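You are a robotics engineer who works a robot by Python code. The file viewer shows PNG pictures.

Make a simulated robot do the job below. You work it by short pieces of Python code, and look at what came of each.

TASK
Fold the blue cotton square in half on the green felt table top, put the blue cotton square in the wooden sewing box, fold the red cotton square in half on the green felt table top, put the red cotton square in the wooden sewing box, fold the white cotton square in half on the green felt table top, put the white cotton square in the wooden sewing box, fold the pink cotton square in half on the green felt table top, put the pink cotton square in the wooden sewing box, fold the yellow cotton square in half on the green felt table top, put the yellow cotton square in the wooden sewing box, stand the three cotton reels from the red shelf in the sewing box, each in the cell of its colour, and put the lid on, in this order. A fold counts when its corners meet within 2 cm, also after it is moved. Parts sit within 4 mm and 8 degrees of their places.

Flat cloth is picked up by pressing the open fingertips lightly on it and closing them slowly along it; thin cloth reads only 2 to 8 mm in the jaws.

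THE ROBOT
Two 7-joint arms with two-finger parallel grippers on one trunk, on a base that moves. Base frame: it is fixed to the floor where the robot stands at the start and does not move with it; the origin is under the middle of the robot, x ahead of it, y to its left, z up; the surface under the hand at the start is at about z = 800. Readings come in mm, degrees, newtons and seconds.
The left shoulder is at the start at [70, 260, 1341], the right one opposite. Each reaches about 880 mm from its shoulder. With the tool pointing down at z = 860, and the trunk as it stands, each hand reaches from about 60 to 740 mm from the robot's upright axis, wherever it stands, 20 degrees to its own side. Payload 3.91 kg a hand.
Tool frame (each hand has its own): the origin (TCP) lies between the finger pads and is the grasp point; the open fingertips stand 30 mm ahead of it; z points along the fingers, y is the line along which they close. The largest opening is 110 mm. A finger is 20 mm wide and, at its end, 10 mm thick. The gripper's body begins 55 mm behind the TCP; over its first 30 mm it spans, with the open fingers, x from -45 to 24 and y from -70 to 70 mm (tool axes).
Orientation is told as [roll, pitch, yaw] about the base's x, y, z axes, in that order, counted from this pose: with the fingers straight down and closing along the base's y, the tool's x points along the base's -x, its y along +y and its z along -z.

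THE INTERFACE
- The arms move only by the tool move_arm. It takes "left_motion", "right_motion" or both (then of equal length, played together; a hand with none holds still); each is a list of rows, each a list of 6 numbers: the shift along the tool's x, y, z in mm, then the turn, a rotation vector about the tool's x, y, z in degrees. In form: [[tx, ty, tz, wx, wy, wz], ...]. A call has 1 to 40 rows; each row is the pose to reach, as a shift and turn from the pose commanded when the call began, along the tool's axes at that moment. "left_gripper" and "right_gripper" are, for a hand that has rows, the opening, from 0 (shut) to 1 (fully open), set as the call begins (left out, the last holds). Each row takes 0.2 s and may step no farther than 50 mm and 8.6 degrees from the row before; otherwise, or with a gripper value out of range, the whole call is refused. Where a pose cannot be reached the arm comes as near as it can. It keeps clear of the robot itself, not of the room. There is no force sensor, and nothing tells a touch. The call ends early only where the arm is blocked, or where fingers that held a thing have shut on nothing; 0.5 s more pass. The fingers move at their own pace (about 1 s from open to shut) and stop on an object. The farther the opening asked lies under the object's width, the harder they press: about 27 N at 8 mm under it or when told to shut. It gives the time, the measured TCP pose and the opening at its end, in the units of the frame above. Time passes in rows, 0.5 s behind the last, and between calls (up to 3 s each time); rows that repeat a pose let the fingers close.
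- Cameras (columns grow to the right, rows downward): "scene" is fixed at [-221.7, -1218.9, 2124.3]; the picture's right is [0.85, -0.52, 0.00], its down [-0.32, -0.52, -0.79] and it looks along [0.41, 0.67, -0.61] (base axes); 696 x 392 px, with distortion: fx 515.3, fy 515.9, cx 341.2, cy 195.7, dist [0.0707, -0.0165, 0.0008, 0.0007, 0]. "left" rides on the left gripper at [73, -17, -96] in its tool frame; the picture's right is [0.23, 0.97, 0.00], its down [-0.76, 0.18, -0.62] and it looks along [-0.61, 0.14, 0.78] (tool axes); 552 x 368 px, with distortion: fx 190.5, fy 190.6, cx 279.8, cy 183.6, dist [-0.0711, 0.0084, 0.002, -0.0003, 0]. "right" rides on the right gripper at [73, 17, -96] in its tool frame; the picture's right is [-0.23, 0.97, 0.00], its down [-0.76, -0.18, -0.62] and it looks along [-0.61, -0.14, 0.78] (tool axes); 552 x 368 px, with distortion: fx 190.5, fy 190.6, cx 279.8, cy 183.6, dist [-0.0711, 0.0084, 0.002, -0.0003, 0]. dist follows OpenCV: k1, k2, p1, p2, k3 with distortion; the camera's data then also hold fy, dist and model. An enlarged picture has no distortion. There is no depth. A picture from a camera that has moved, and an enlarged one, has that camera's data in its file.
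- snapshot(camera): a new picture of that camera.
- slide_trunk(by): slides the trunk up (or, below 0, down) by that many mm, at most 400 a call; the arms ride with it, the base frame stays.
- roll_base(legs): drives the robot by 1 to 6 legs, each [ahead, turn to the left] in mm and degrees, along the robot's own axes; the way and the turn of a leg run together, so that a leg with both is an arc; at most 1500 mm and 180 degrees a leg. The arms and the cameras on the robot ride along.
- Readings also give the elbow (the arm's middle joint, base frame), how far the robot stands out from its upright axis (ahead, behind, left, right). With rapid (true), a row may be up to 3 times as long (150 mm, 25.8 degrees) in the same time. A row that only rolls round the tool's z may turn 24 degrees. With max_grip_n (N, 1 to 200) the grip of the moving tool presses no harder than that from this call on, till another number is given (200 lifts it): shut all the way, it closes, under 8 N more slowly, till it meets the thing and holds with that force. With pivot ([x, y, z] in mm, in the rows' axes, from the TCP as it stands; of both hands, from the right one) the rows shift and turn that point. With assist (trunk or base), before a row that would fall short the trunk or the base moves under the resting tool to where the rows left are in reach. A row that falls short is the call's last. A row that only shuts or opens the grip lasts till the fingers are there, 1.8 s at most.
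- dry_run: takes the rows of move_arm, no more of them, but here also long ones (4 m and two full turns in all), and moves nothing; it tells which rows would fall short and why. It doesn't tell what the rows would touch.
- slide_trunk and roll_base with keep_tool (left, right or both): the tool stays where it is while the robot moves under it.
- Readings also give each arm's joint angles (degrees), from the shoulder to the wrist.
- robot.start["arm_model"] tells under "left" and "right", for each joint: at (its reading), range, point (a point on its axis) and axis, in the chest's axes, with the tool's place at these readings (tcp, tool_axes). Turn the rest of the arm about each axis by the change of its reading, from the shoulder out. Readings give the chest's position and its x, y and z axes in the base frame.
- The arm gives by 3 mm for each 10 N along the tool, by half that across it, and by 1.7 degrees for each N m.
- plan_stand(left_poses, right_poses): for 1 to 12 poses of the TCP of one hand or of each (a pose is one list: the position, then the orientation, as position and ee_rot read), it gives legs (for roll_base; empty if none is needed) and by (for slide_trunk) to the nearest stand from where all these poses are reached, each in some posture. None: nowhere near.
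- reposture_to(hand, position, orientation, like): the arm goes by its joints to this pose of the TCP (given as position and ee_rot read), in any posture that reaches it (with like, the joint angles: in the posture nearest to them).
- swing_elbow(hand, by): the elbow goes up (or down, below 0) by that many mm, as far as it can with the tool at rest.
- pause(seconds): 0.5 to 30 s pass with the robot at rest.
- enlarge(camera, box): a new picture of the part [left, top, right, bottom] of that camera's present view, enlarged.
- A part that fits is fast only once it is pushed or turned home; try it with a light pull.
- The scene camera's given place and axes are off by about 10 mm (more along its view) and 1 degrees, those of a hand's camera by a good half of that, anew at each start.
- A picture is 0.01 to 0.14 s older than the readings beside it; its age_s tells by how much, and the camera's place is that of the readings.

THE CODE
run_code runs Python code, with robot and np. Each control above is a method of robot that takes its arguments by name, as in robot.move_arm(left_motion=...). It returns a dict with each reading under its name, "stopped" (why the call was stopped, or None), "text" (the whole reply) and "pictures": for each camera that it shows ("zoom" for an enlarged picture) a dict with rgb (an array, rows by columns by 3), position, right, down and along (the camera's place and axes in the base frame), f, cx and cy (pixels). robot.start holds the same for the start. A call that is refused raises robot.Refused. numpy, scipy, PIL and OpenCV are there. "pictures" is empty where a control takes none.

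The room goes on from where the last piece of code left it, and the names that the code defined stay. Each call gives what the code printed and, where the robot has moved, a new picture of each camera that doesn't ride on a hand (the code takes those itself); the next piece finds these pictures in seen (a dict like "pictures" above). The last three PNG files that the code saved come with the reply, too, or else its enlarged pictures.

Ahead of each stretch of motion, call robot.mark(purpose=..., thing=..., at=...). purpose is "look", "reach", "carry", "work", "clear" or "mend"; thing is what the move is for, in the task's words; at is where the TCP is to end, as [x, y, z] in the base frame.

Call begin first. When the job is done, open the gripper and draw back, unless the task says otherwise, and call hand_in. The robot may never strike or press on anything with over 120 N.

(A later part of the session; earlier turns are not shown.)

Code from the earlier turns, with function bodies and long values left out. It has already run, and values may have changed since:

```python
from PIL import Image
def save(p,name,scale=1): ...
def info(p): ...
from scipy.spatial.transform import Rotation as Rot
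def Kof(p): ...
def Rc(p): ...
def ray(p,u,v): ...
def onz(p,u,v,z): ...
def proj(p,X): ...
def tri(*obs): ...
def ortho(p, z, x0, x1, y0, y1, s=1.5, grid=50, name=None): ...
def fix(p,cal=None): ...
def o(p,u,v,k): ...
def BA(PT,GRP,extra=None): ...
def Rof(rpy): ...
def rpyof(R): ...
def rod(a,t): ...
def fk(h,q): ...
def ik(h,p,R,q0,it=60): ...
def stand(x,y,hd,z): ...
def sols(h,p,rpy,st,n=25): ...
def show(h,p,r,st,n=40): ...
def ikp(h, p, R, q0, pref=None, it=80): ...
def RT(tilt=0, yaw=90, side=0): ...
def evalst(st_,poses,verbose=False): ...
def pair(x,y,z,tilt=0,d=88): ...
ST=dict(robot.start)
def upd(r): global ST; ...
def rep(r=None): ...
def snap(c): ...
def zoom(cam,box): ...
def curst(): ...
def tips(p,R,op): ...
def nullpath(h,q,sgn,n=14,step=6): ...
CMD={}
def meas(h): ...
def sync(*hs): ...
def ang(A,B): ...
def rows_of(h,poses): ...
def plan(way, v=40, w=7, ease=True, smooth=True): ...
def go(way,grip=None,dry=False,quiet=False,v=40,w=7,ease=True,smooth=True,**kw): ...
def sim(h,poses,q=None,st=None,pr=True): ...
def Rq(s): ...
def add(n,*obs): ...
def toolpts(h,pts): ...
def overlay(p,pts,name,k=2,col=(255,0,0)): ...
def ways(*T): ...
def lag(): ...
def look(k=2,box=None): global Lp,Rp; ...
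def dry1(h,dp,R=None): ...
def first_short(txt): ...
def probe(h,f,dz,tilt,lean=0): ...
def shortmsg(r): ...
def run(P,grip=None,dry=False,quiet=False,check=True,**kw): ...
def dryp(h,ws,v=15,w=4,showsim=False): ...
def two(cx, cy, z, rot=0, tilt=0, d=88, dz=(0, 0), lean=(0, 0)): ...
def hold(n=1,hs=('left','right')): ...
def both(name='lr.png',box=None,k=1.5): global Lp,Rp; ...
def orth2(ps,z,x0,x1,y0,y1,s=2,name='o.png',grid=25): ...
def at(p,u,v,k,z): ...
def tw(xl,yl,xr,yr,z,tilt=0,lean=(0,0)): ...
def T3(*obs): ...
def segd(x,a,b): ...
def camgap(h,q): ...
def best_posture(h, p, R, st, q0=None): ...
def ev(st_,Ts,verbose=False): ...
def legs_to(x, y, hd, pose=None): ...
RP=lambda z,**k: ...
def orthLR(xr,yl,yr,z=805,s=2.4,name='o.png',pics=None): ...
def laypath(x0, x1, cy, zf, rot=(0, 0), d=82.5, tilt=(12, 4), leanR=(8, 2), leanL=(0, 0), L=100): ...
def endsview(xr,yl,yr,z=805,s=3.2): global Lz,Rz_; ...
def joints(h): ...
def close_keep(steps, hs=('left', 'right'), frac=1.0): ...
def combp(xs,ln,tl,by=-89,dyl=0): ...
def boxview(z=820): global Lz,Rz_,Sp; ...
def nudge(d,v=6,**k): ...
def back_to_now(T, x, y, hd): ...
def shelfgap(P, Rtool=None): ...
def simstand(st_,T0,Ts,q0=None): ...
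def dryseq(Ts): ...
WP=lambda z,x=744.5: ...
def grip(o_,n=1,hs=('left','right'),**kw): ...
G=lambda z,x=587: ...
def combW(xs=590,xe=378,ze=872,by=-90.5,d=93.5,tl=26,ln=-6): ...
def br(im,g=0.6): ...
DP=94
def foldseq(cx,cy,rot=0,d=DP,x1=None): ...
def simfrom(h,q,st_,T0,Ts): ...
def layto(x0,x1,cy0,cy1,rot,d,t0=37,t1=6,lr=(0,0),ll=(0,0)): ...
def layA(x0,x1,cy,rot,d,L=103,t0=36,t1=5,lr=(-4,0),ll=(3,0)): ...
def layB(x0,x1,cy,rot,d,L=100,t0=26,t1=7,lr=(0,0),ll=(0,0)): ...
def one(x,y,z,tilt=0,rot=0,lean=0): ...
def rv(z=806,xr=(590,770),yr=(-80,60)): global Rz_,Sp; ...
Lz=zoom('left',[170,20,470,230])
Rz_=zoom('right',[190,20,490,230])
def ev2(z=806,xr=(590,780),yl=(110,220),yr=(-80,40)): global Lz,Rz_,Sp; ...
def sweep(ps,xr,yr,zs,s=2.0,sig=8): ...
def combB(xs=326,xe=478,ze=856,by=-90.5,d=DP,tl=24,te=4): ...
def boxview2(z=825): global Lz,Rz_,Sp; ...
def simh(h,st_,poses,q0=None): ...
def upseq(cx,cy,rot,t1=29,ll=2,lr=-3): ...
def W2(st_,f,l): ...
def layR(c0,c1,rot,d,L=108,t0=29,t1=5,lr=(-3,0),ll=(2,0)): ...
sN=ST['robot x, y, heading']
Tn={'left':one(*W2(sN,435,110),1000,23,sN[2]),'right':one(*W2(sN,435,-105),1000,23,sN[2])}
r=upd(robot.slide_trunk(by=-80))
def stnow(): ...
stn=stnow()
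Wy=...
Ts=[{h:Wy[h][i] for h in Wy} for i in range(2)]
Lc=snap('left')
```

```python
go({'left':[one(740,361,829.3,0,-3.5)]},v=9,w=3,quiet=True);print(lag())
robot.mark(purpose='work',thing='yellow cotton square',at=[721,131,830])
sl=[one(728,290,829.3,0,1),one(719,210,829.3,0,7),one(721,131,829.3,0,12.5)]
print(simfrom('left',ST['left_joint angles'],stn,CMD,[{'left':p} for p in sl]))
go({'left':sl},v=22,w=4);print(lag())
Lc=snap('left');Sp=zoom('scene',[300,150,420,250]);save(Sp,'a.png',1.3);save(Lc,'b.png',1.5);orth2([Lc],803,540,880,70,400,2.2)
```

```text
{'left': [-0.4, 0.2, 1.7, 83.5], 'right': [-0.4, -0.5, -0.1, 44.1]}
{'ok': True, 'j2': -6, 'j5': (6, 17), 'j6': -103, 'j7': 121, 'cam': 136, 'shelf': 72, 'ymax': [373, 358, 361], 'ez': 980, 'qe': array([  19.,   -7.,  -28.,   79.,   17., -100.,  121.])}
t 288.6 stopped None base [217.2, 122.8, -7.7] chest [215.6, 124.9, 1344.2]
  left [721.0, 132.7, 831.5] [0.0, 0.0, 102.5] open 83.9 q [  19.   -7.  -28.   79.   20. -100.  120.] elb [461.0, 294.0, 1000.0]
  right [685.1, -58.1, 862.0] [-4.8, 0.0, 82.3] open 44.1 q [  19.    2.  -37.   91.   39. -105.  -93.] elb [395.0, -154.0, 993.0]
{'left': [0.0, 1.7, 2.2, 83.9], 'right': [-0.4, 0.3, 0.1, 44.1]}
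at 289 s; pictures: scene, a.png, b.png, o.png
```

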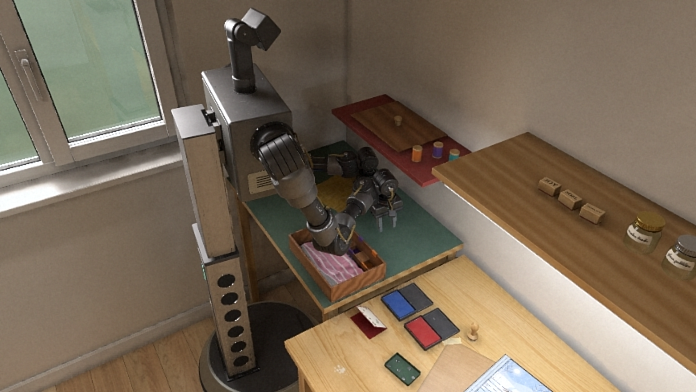

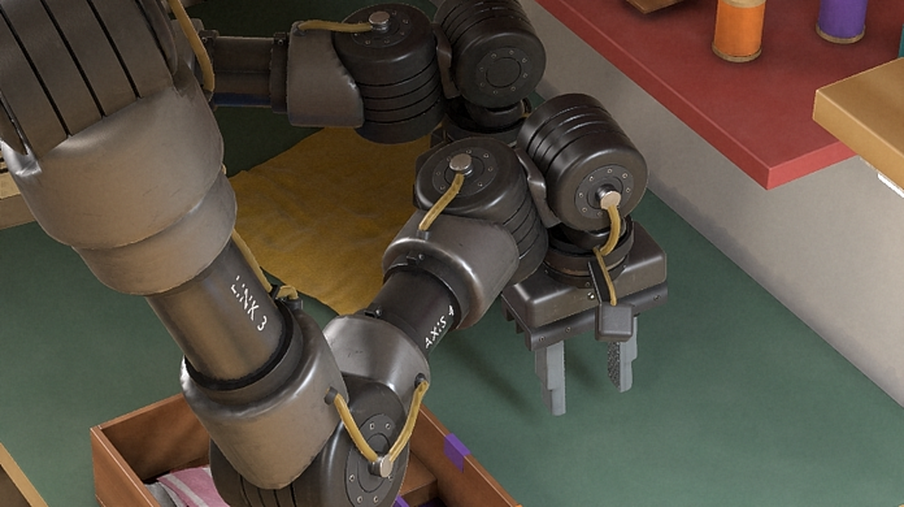

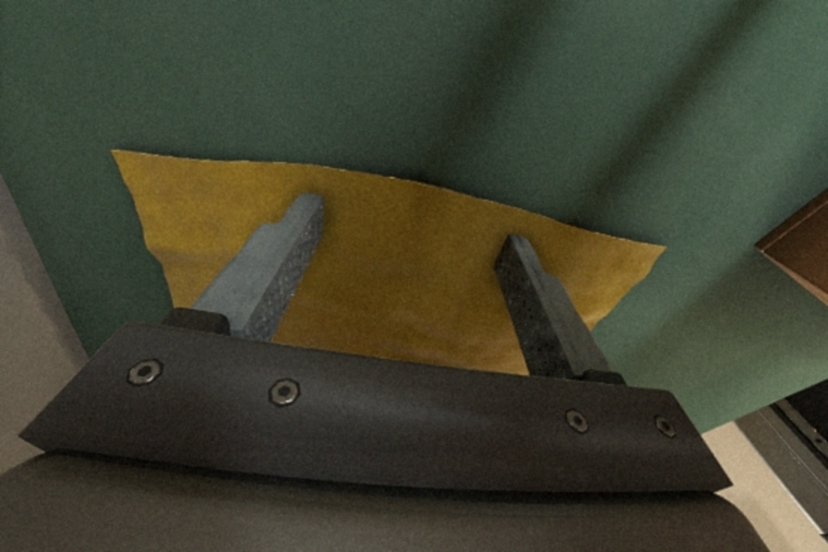

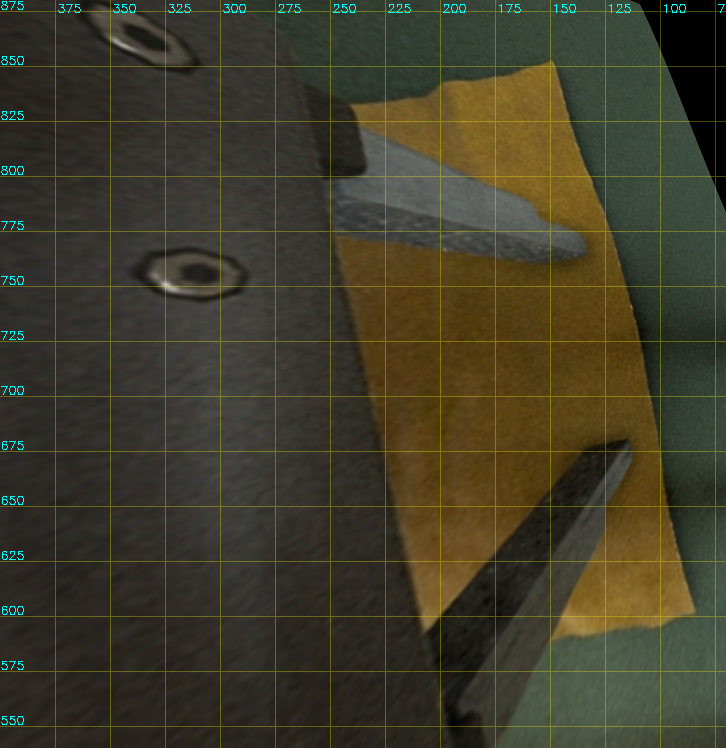

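```python
robot.mark(purpose='reach',thing='yellow cotton square',at=[674,329,828])
go({'left':[one(721,132,846,0,12.5),one(*W2(stn,490,94),862,5,-7)],'right':[CMD['right'],one(*W2(stn,490,-96),862,5,-7)]},v=16,w=6,quiet=True)
r=upd(robot.roll_base(legs=[[0,21]]));print(r['stopped']);rep();sync();stn=stnow()
def orthR(p,z,c,rot,u,v,s=2.6):
    # ortho in the cloth's own axes: up = along rot, left = across; origin c
    q=dict(fix(p));Rz=Rot.from_euler('z',-rot,degrees=True).as_matrix();q['position']=Rz@(np.array(q['position'])-[c[0],c[1],0])
    for k in ('right','down','along'): q[k]=Rz@np.array(q[k])
    return ortho(q,z,*u,*v,s,25)
CY=(697,238);RY=14
def yview(z=803,u=(-150,150),w=(50,160),s=2.6):
    global Lp,Rp
    both('b.png');Image.fromarray(np.hstack([br(orthR(Lp,z,CY,RY,u,w,s),.7),br(orthR(Rp,z,CY,RY,u,(-w[1],-w[0]),s),.7)])).save('o.png')
yview()
```

```text
None
t 292.2 stopped None base [216.5, 124.7, 13.1] chest [216.6, 124.9, 1344.1]
  left [670.1, 325.9, 861.5] [-4.9, 0.1, 103.6] open 83.9 q [  16.   -2.  -29.   92.   13. -103.  107.] elb [359.0, 391.0, 988.0]
  right [712.9, 140.3, 862.0] [-4.7, 0.1, 103.5] open 44.1 q [  19.    0.  -39.   90.   39. -105.  -91.] elb [483.0, -62.0, 995.0]
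at 292 s; pictures: scene, b.png, o.png
```

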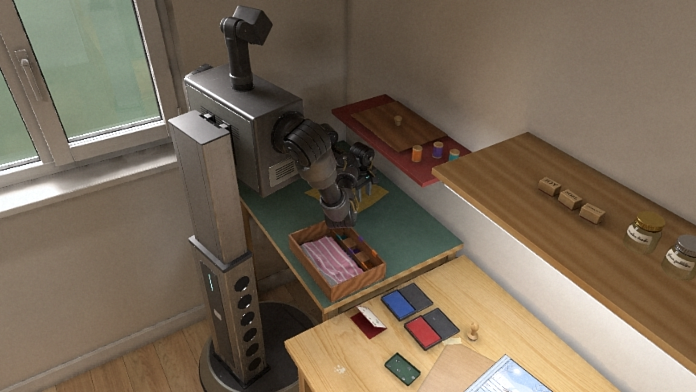

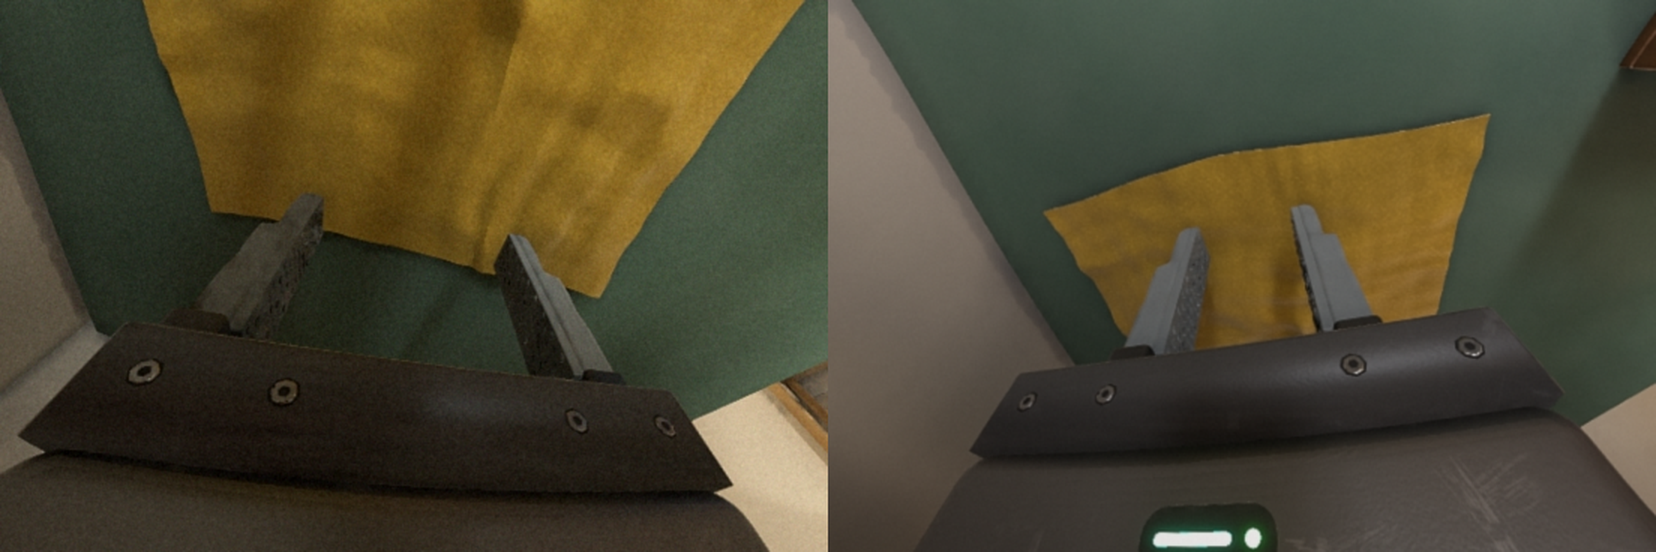

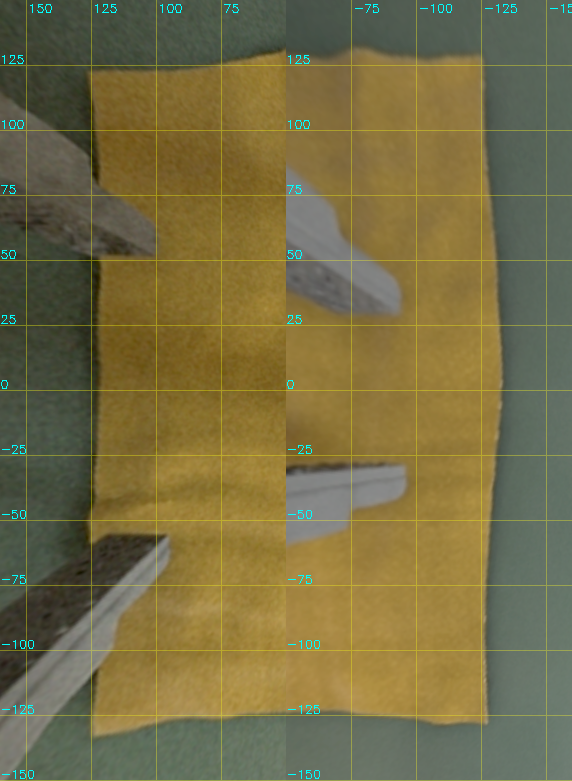

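```python
def C2(u,w,c=None,rot=None):
    c=c or CY;rot=RY if rot is None else rot;a=np.radians(rot);return c[0]+u*np.cos(a)-w*np.sin(a),c[1]+u*np.sin(a)+w*np.cos(a)
DY=97;cY=C2(3.0,-5);rY=15.6
def upseq(cx,cy,rot,t1=29,ll=2,lr=-3,d=DY):
    return [two(cx,cy,864,rot,t1*.38,d),two(cx-3,cy,908,rot,t1*.78,d,lean=(ll/2,lr/2)),two(cx-6,cy-1,954,rot,t1,d,lean=(ll,lr))]
upY=upseq(*cY,rY,32);c1=C2(-172,2);layY=layR((cY[0]-6,cY[1]-1),c1,rY,DY,L=109,t0=32)
for h in ('left','right'): print(simfrom(h,ST[h+'_joint angles'],stn,CMD,[two(*cY,828,rY,0,DY)]+upY+layY))
print(layY[-1]['right'][0])
go(ways(two(*cY,845,rY,1.5,DY),two(*cY,845,rY,1.5,DY)),grip={'left':44,'right':44},v=7,w=2,quiet=True)
go(ways(two(*cY,828,rY,0,DY)),v=8,w=3);print(lag())
yview()
```

```text
{'ok': True, 'j2': -5, 'j5': (12, 25), 'j6': -106, 'j7': 143, 'cam': 151, 'shelf': 43, 'ymax': [526, 337, 326], 'ez': 972, 'qe': array([   3.,   14.,  -54.,  116.,   26., -104.,  123.])}
{'ok': True, 'j2': -4, 'j5': (36, 51), 'j6': -106, 'j7': 97, 'cam': 88, 'shelf': 23, 'ymax': [-32, 129, 140], 'ez': 983, 'qe': array([  12.,   16.,  -68.,  113.,   51., -106.,  -74.])}
[553.2 104.2 839.9]
t 294.4 stopped None base [216.5, 124.7, 13.1] chest [215.3, 123.9, 1344.4]
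  left [675.0, 327.0, 831.4] [-0.1, -0.1, 105.5] open 43.7 q [  17.   -5.  -25.   83.   13. -101.  105.] elb [371.0, 378.0, 994.0]
  right [727.2, 140.0, 831.0] [-0.2, -0.1, 105.4] open 44.1 q [  20.   -5.  -31.   79.   35. -101.  -97.] elb [482.0, -33.0, 1001.0]
{'left': [-0.0, -0.3, 3.4, 43.7], 'right': [-0.0, -0.4, 3.0, 44.1]}
at 294 s; pictures: scene, b.png, o.png
```

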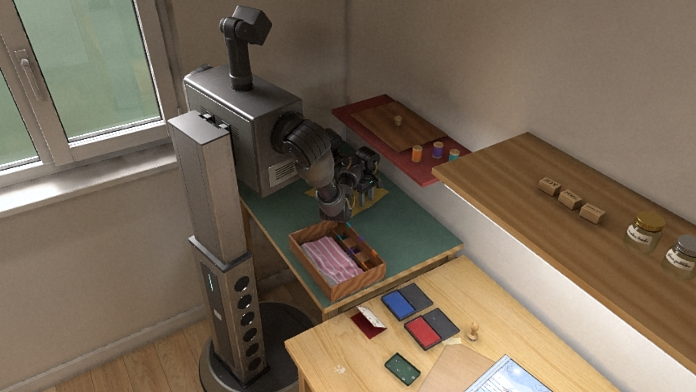

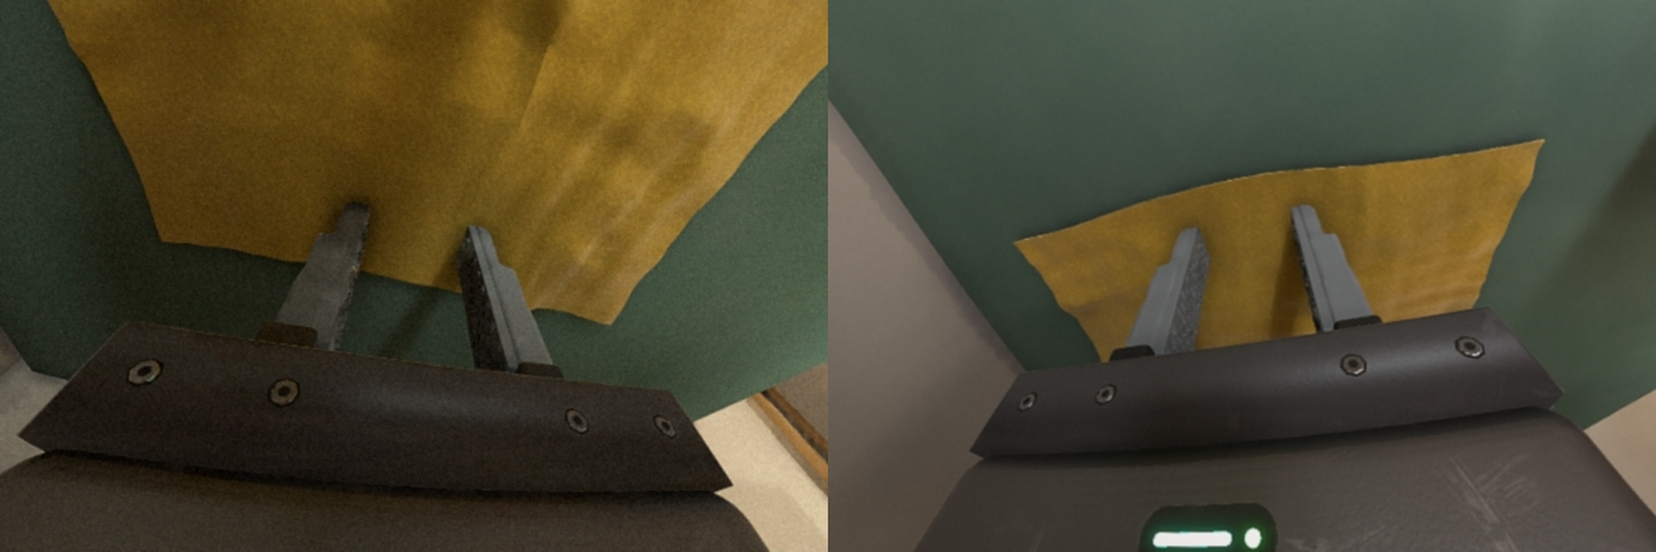

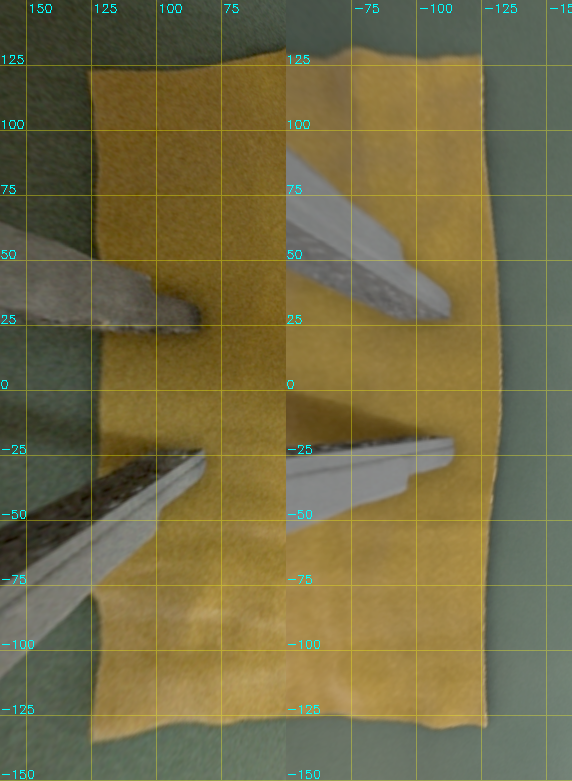

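```python
robot.mark(purpose='work',thing='yellow cotton square',at=[501,291,840])
for o_ in (34,24,13): grip(o_,1)
grip(0,2);print(lag());yview()
```

```text
{'left': [-0.3, -0.8, 3.4, 2.0], 'right': [0.4, -0.1, 3.0, 3.1]}
at 302 s; pictures: scene, b.png, o.png
```

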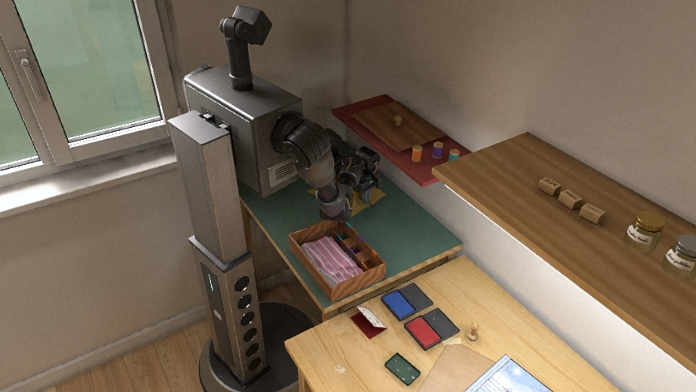

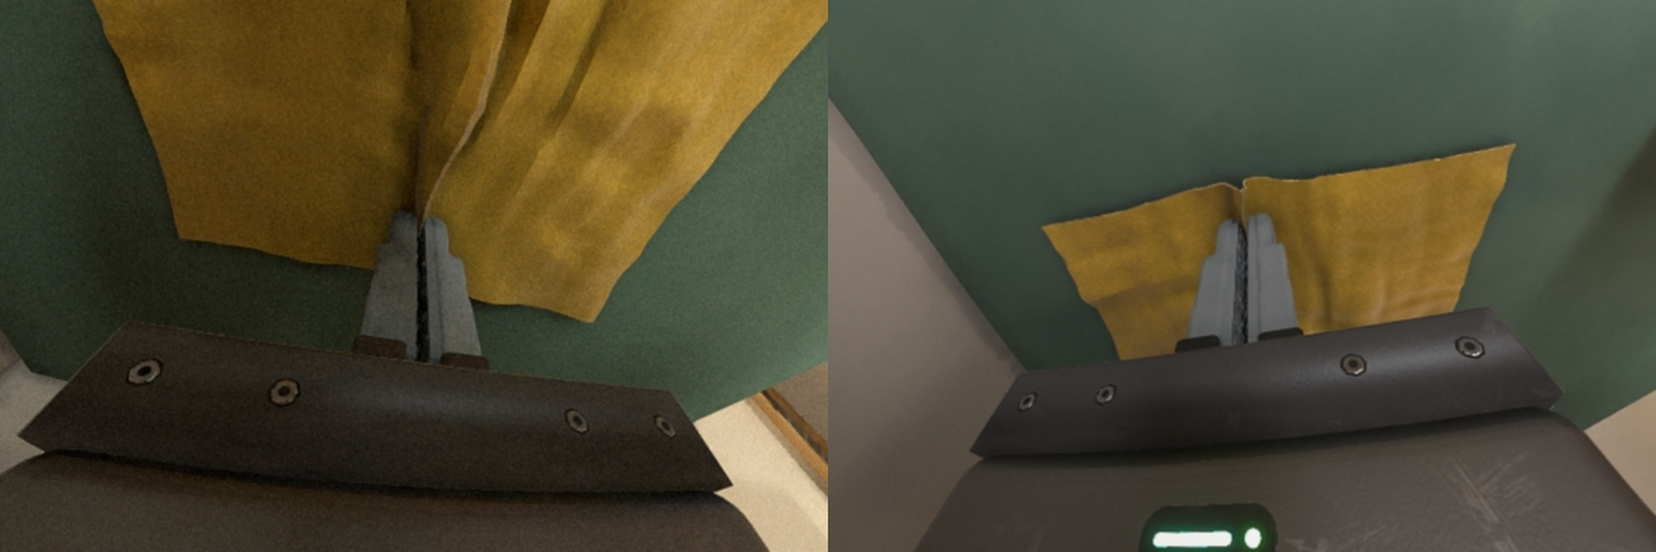

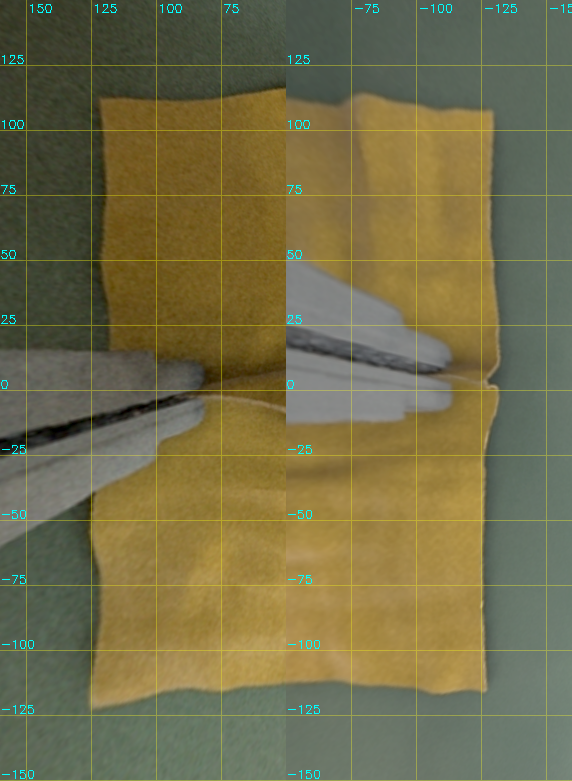

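```python
go(ways(*upY),v=20,w=5)
both('b.png',[180,0,440,190]);Sp=zoom('scene',[320,150,400,220]);save(Sp,'a.png',1.3)
```

```text
t 304.1 stopped None base [216.5, 124.7, 13.1] chest [216.8, 124.2, 1344.0]
  left [653.8, 320.7, 949.4] [-31.9, -1.6, 106.5] open 2.0 q [  27.   19.  -64.  116.   15. -101.  143.] elb [382.0, 527.0, 1024.0]
  right [705.2, 135.9, 949.3] [-32.0, 2.6, 104.0] open 2.0 q [ 33.  20. -75. 115.  40. -99. -56.] elb [568.0, -168.0, 1044.0]
at 305 s; pictures: scene, b.png, a.png
```

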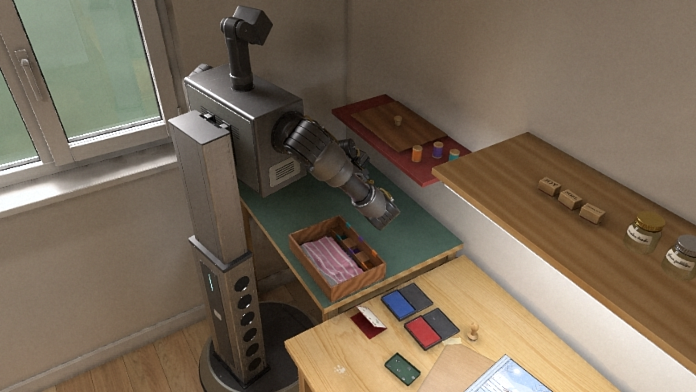

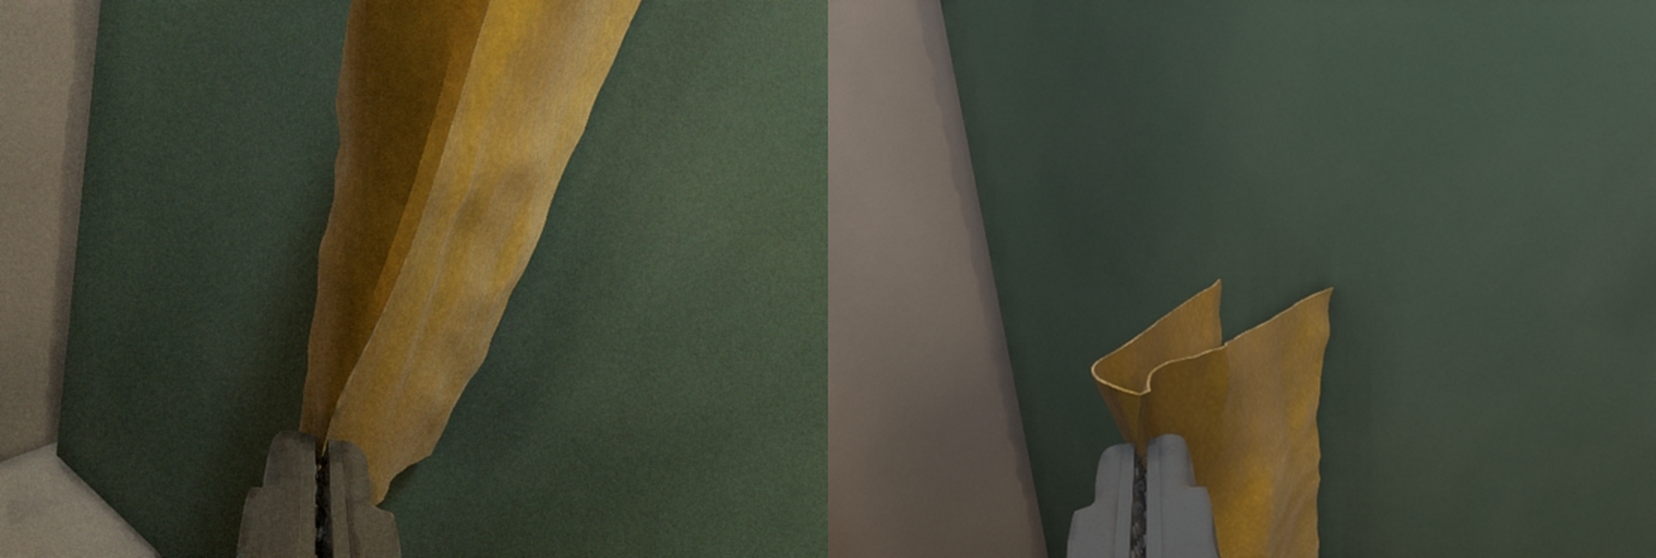

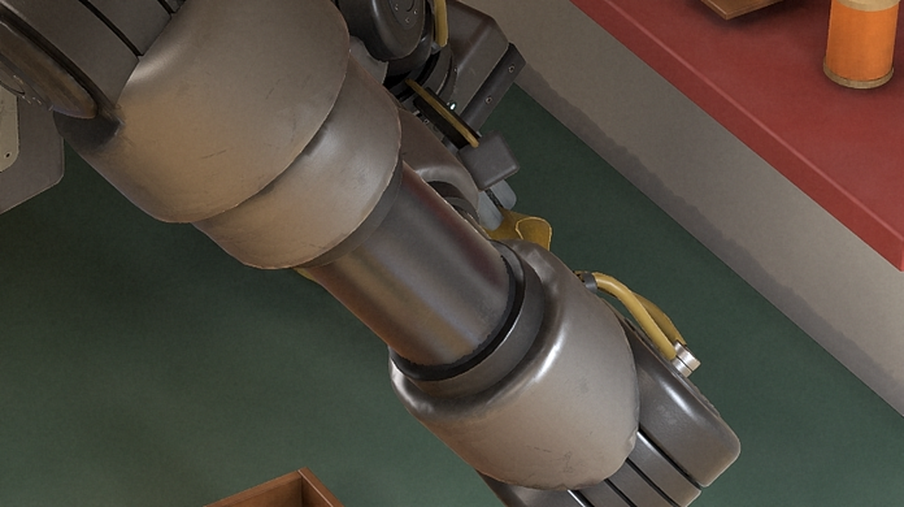

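```python
def U(X): 
    a=np.radians(RY);d=np.array(X[:2])-CY;return (round(d[0]*np.cos(a)+d[1]*np.sin(a)),round(-d[0]*np.sin(a)+d[1]*np.cos(a)))
print('tips',[U(CMD[h][0]+30*CMD[h][1][:,2]) for h in CMD])
for z in (802,810,820):
    print(z,'R far',U(at(Rp,1219-828,280,1.5,z)),'R near',U(at(Rp,1332-828,288,1.5,z)),U(at(Rp,1318-828,470,1.5,z)),'L near',U(at(Lp,380,503,1.5,z)),U(at(Lp,432,455,1.5,z)),U(at(Lp,548,215,1.5,z)),U(at(Lp,635,5,1.5,z)))
a=zoom('right',[290,70,370,150]);b=zoom('left',[270,100,350,180])
Image.fromarray(np.hstack([br(b['rgb'],.55),br(a['rgb'],.55)])).save('b.png')
```

```text
tips [(-6, 92), (0, -101)]
802 R far (32, -127) R near (-18, -120) (-12, -35) L near (3, 175) (-13, 135) (-14, 29) (-11, -24)
810 R far (28, -129) R near (-20, -122) (-14, -40) L near (1, 170) (-14, 131) (-16, 29) (-13, -22)
820 R far (23, -131) R near (-23, -124) (-18, -46) L near (-2, 163) (-16, 126) (-17, 29) (-14, -20)
at 307 s; pictures: b.png
```

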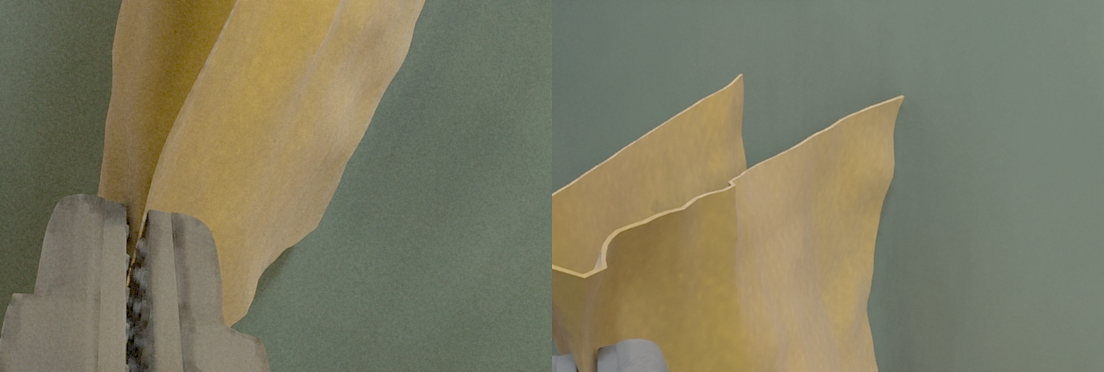

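```python
def layP(c0,c1,rot,d,pts,t0,t1=5,lr=(-3,0),ll=(2,0)):
    c0=np.array(c0,float);c1=np.array(c1,float);D=np.linalg.norm(c1-c0);u=(c1-c0)/D
    f=lambda a,s:a[0]+(a[1]-a[0])*s
    return [two(*(c0+u*dx*D/pts[-1][0]),831+hh,rot,f((t0,t1),(dx/pts[-1][0])**1.2),d,lean=(f(ll,dx/pts[-1][0]),f(lr,dx/pts[-1][0]))) for dx,hh in pts]
layY=layP((cY[0]-6,cY[1]-1),C2(-175,2),rY,DY,[(8,116),(30,113),(58,107),(82,95),(108,72),(134,45),(156,18),(172,9)],32)
run(plan(ways(*layY),18,5),dry=True)
go(ways(*layY[:3]),v=16,w=5)
both('b.png',[160,0,420,190])
print('tips',[U(CMD[h][0]+30*CMD[h][1][:,2]) for h in CMD])
```

```text
DRY: every row is in reach
t 308.4 stopped None base [216.5, 124.7, 13.1] chest [216.7, 124.2, 1344.1]
  left [600.0, 309.9, 935.5] [-24.6, -1.1, 106.1] open 2.0 q [  22.   19.  -63.  121.   17. -106.  140.] elb [350.0, 519.0, 1008.0]
  right [651.9, 124.5, 934.9] [-24.7, 1.8, 104.7] open 2.0 q [  30.   21.  -76.  120.   41. -105.  -56.] elb [551.0, -177.0, 1033.0]
tips [(-64, 95), (-58, -99)]
at 308 s; pictures: scene, b.png
```

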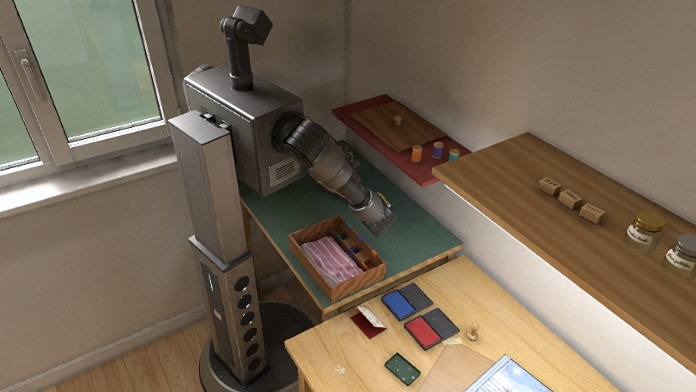

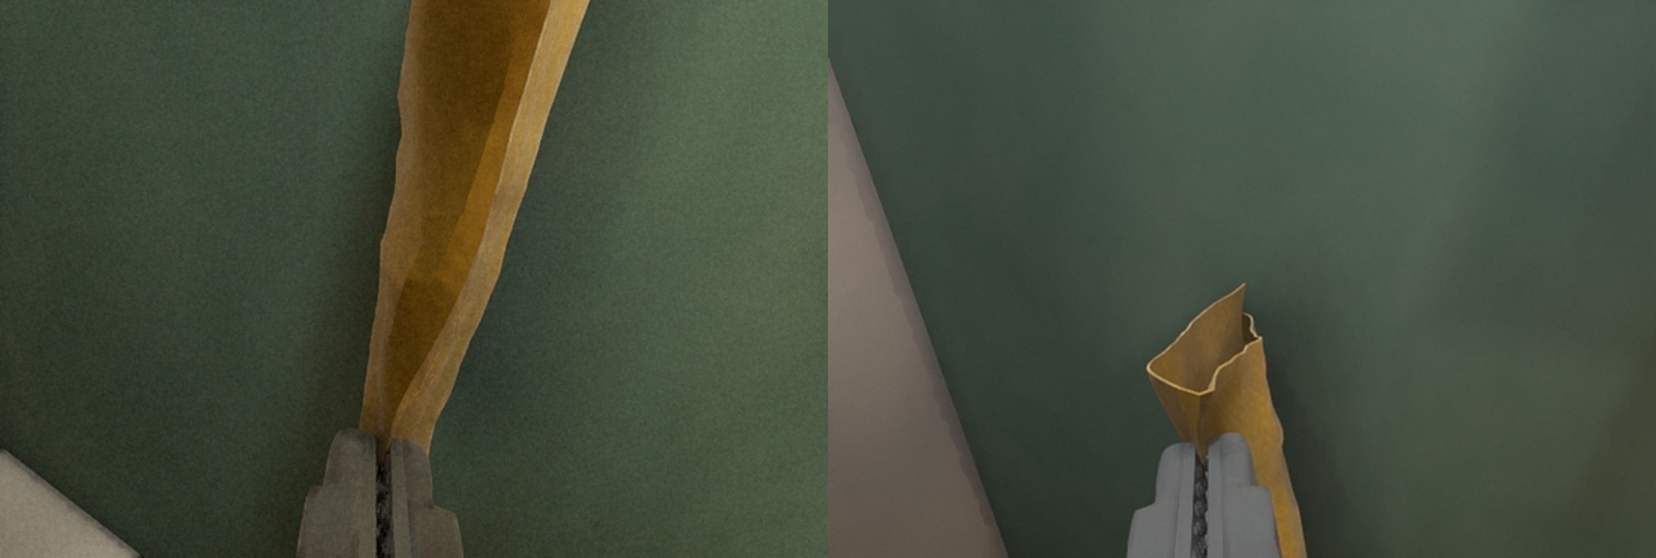

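```python
go(ways(*layY[3:]),v=18,w=5)
def yview2(z=805,u=(-215,-25),w=(50,160),s=3.2):
    global Lz,Rz_
    Lz=zoom('left',[120,20,400,230]);Rz_=zoom('right',[120,20,400,230])
    Image.fromarray(np.hstack([br(Lz['rgb'],.7),br(Rz_['rgb'],.7)])).resize((1656,620),Image.LANCZOS).save('b.png')
    Image.fromarray(np.hstack([br(orthR(Lz,z,CY,RY,u,w,s),.7),br(orthR(Rz_,z,CY,RY,u,(-w[1],-w[0]),s),.7)])).save('o.png')
yview2();print('tips',[U(CMD[h][0]+30*CMD[h][1][:,2]) for h in CMD])
```

```text
t 310.9 stopped None base [216.5, 124.7, 13.1] chest [216.6, 123.9, 1344.1]
  left [497.9, 289.6, 839.8] [-5.0, 0.1, 105.8] open 2.0 q [   3.   14.  -55.  116.   26. -104.  123.] elb [245.0, 470.0, 973.0]
  right [550.6, 102.7, 840.1] [-5.0, -0.1, 105.5] open 2.0 q [  11.   16.  -68.  114.   50. -106.  -73.] elb [443.0, -173.0, 983.0]
tips [(-178, 99), (-172, -95)]
at 311 s; pictures: scene, b.png, o.png
```

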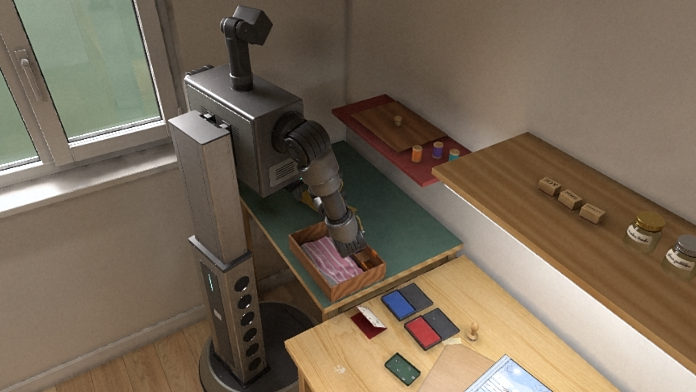

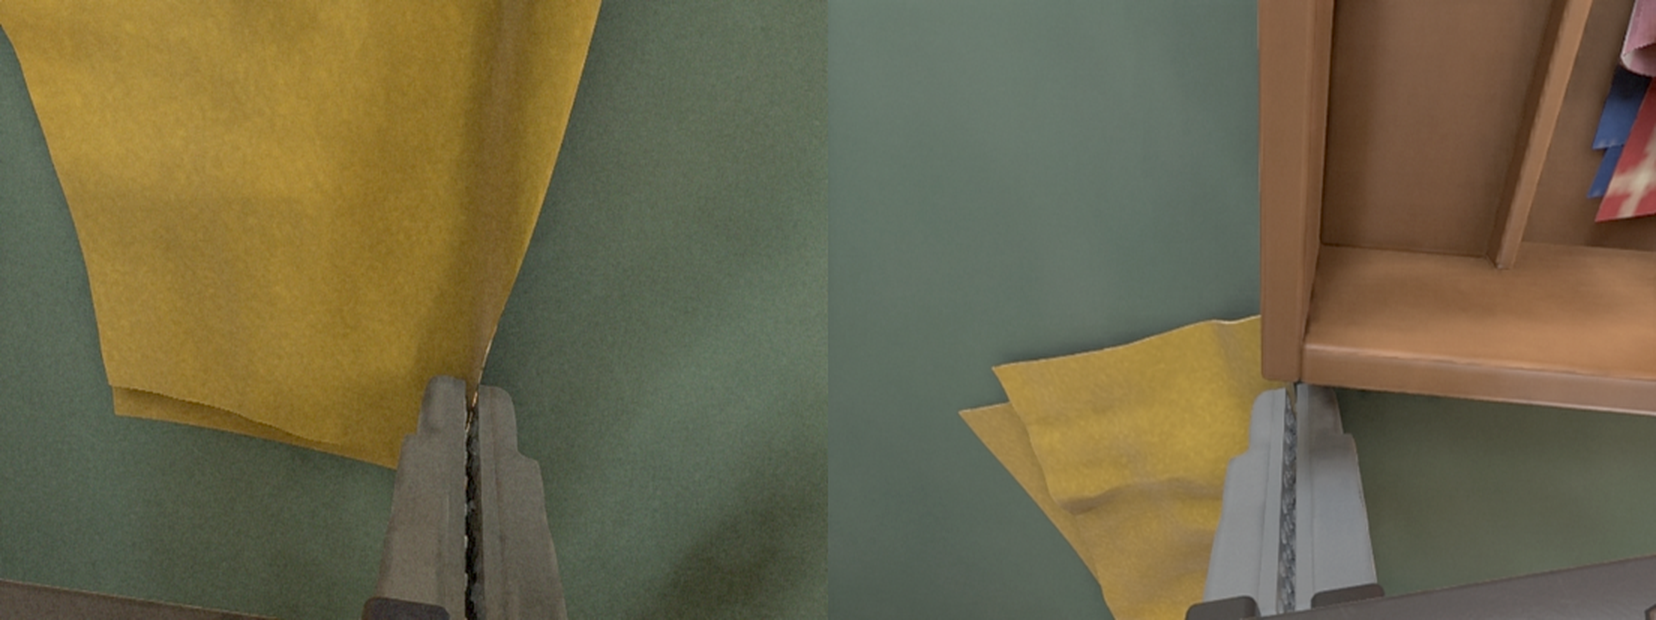

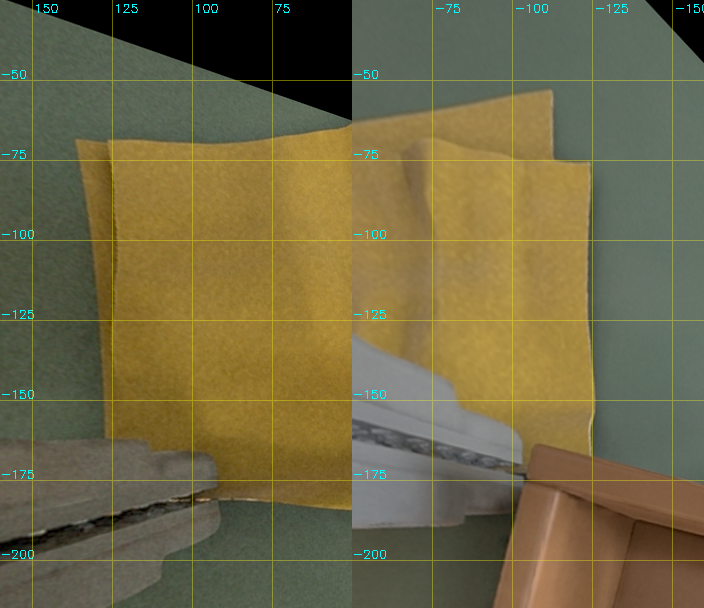

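```python
grip(22,2,hs=('right',))
def oneU(u,w,z,tilt,rot=None): return one(*C2(u,w),z,tilt,rY if rot is None else rot)
go({'right':[oneU(-171,-95,862,5),oneU(-120,-100,866,8),oneU(-78,-106,850,8)]},v=18,w=4)
def rvU(z=805,u=(-215,-25),w=(-160,-30)):
    global Rz_,Sp
    Rz_=zoom('right',[170,20,470,230]);Image.fromarray(br(orthR(Rz_,z,CY,RY,u,w,3.2),.7)).save('o.png');Image.fromarray(br(Rz_['rgb'],.7)).resize((828,580),Image.LANCZOS).save('b.png')
rvU()
```

```text
t 314.2 stopped None base [216.5, 124.7, 13.1] chest [216.7, 124.2, 1343.5]
  left [498.2, 289.7, 840.0] [-5.1, 0.1, 105.8] open 2.0 q [   3.   15.  -55.  116.   26. -104.  123.] elb [245.0, 470.0, 972.0]
  right [642.4, 114.5, 850.0] [-7.9, -0.1, 105.6] open 21.8 q [  14.   10.  -54.  104.   52. -104.  -89.] elb [460.0, -128.0, 983.1]
at 314 s; pictures: scene, o.png, b.png
```

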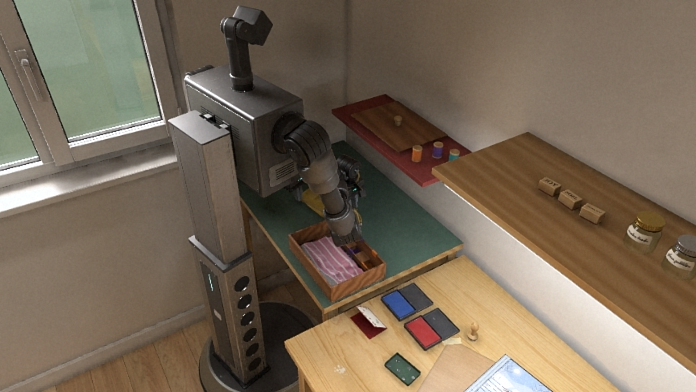

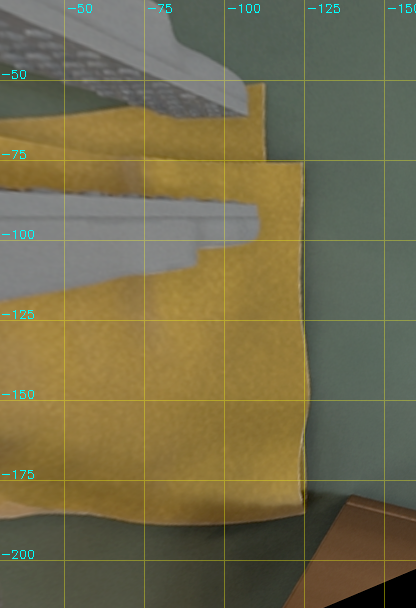

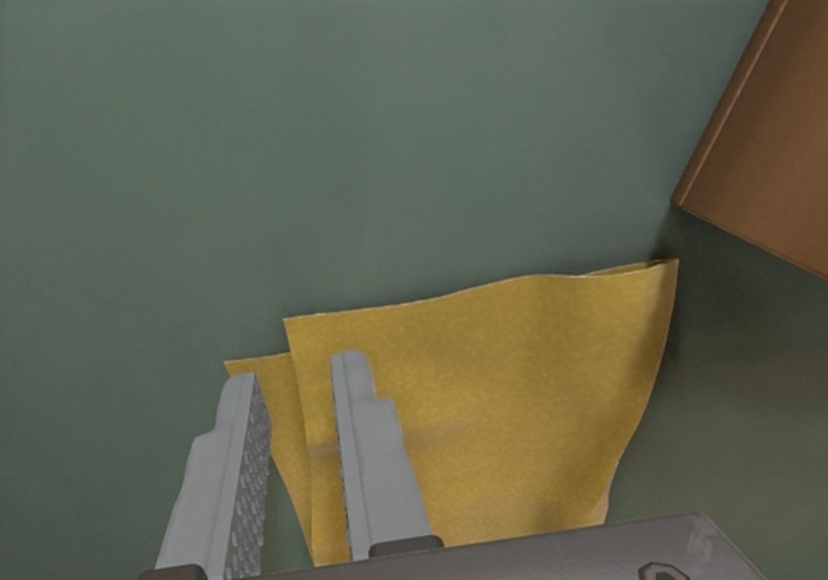

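```python
go({'right':[oneU(-77,-107,831.8,8)]},v=9,w=4,quiet=True);print(lag())
go({'right':[oneU(-54,-97,831.8,8)]},v=6,w=4,quiet=True);print(lag())
rvU()
```

```text
{'left': [-0.3, -0.7, 0.4, 2.0], 'right': [-0.7, -0.3, 2.6, 21.8]}
{'left': [-0.5, -0.7, 0.3, 2.0], 'right': [-1.3, -0.6, 2.5, 22.2]}
at 317 s; pictures: scene, o.png, b.png
```

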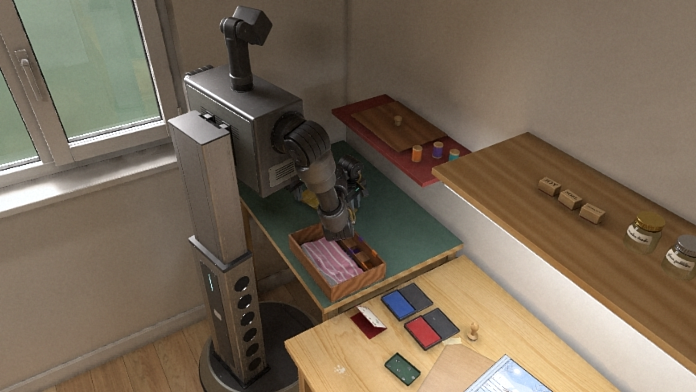

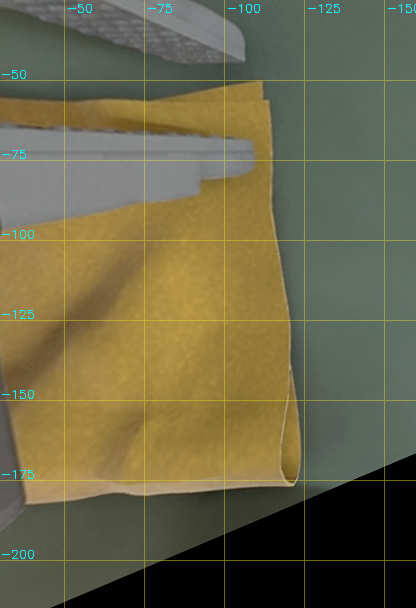

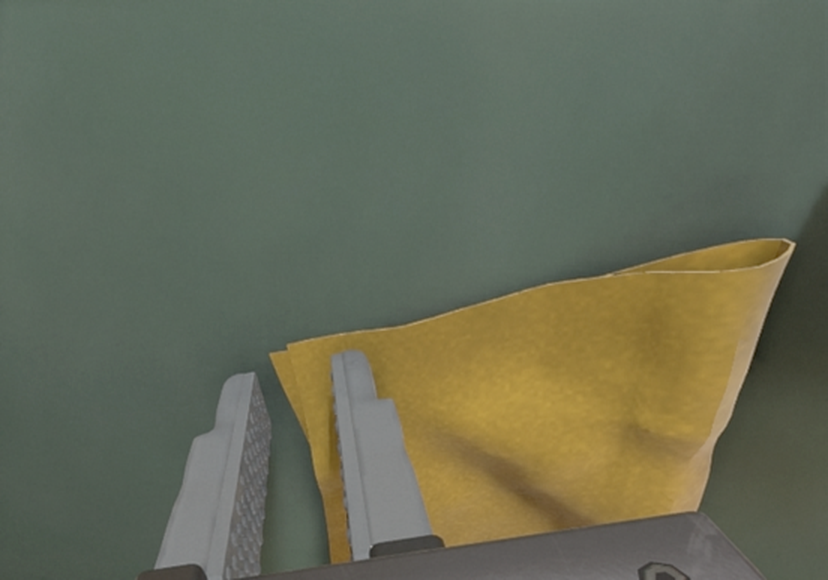

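```python
robot.mark(purpose='clear',thing='yellow cotton square',at=[498,290,866])
go({'right':[oneU(-54,-97,848,8),oneU(-90,-95,864,7)]},v=14,w=4,quiet=True)
grip(24,2,hs=('left',))
go({'left':[oneU(-178,99,866,5)],'right':[oneU(-165,-92,866,5)]},grip={'right':32},v=18,w=4)
yview2();print('tips',[U(CMD[h][0]+30*CMD[h][1][:,2]) for h in CMD])
```

```text
t 320.9 stopped None base [216.5, 124.7, 13.1] chest [216.7, 124.2, 1344.7]
  left [498.0, 289.8, 865.8] [-5.1, 0.1, 105.7] open 23.8 q [   5.   15.  -56.  120.   25. -109.  126.] elb [256.0, 476.0, 975.0]
  right [556.5, 108.0, 866.2] [-5.3, -0.1, 105.5] open 32.0 q [  16.   17.  -71.  117.   50. -110.  -69.] elb [468.0, -171.0, 991.0]
tips [(-178, 99), (-165, -92)]
at 321 s; pictures: scene, b.png, o.png
```

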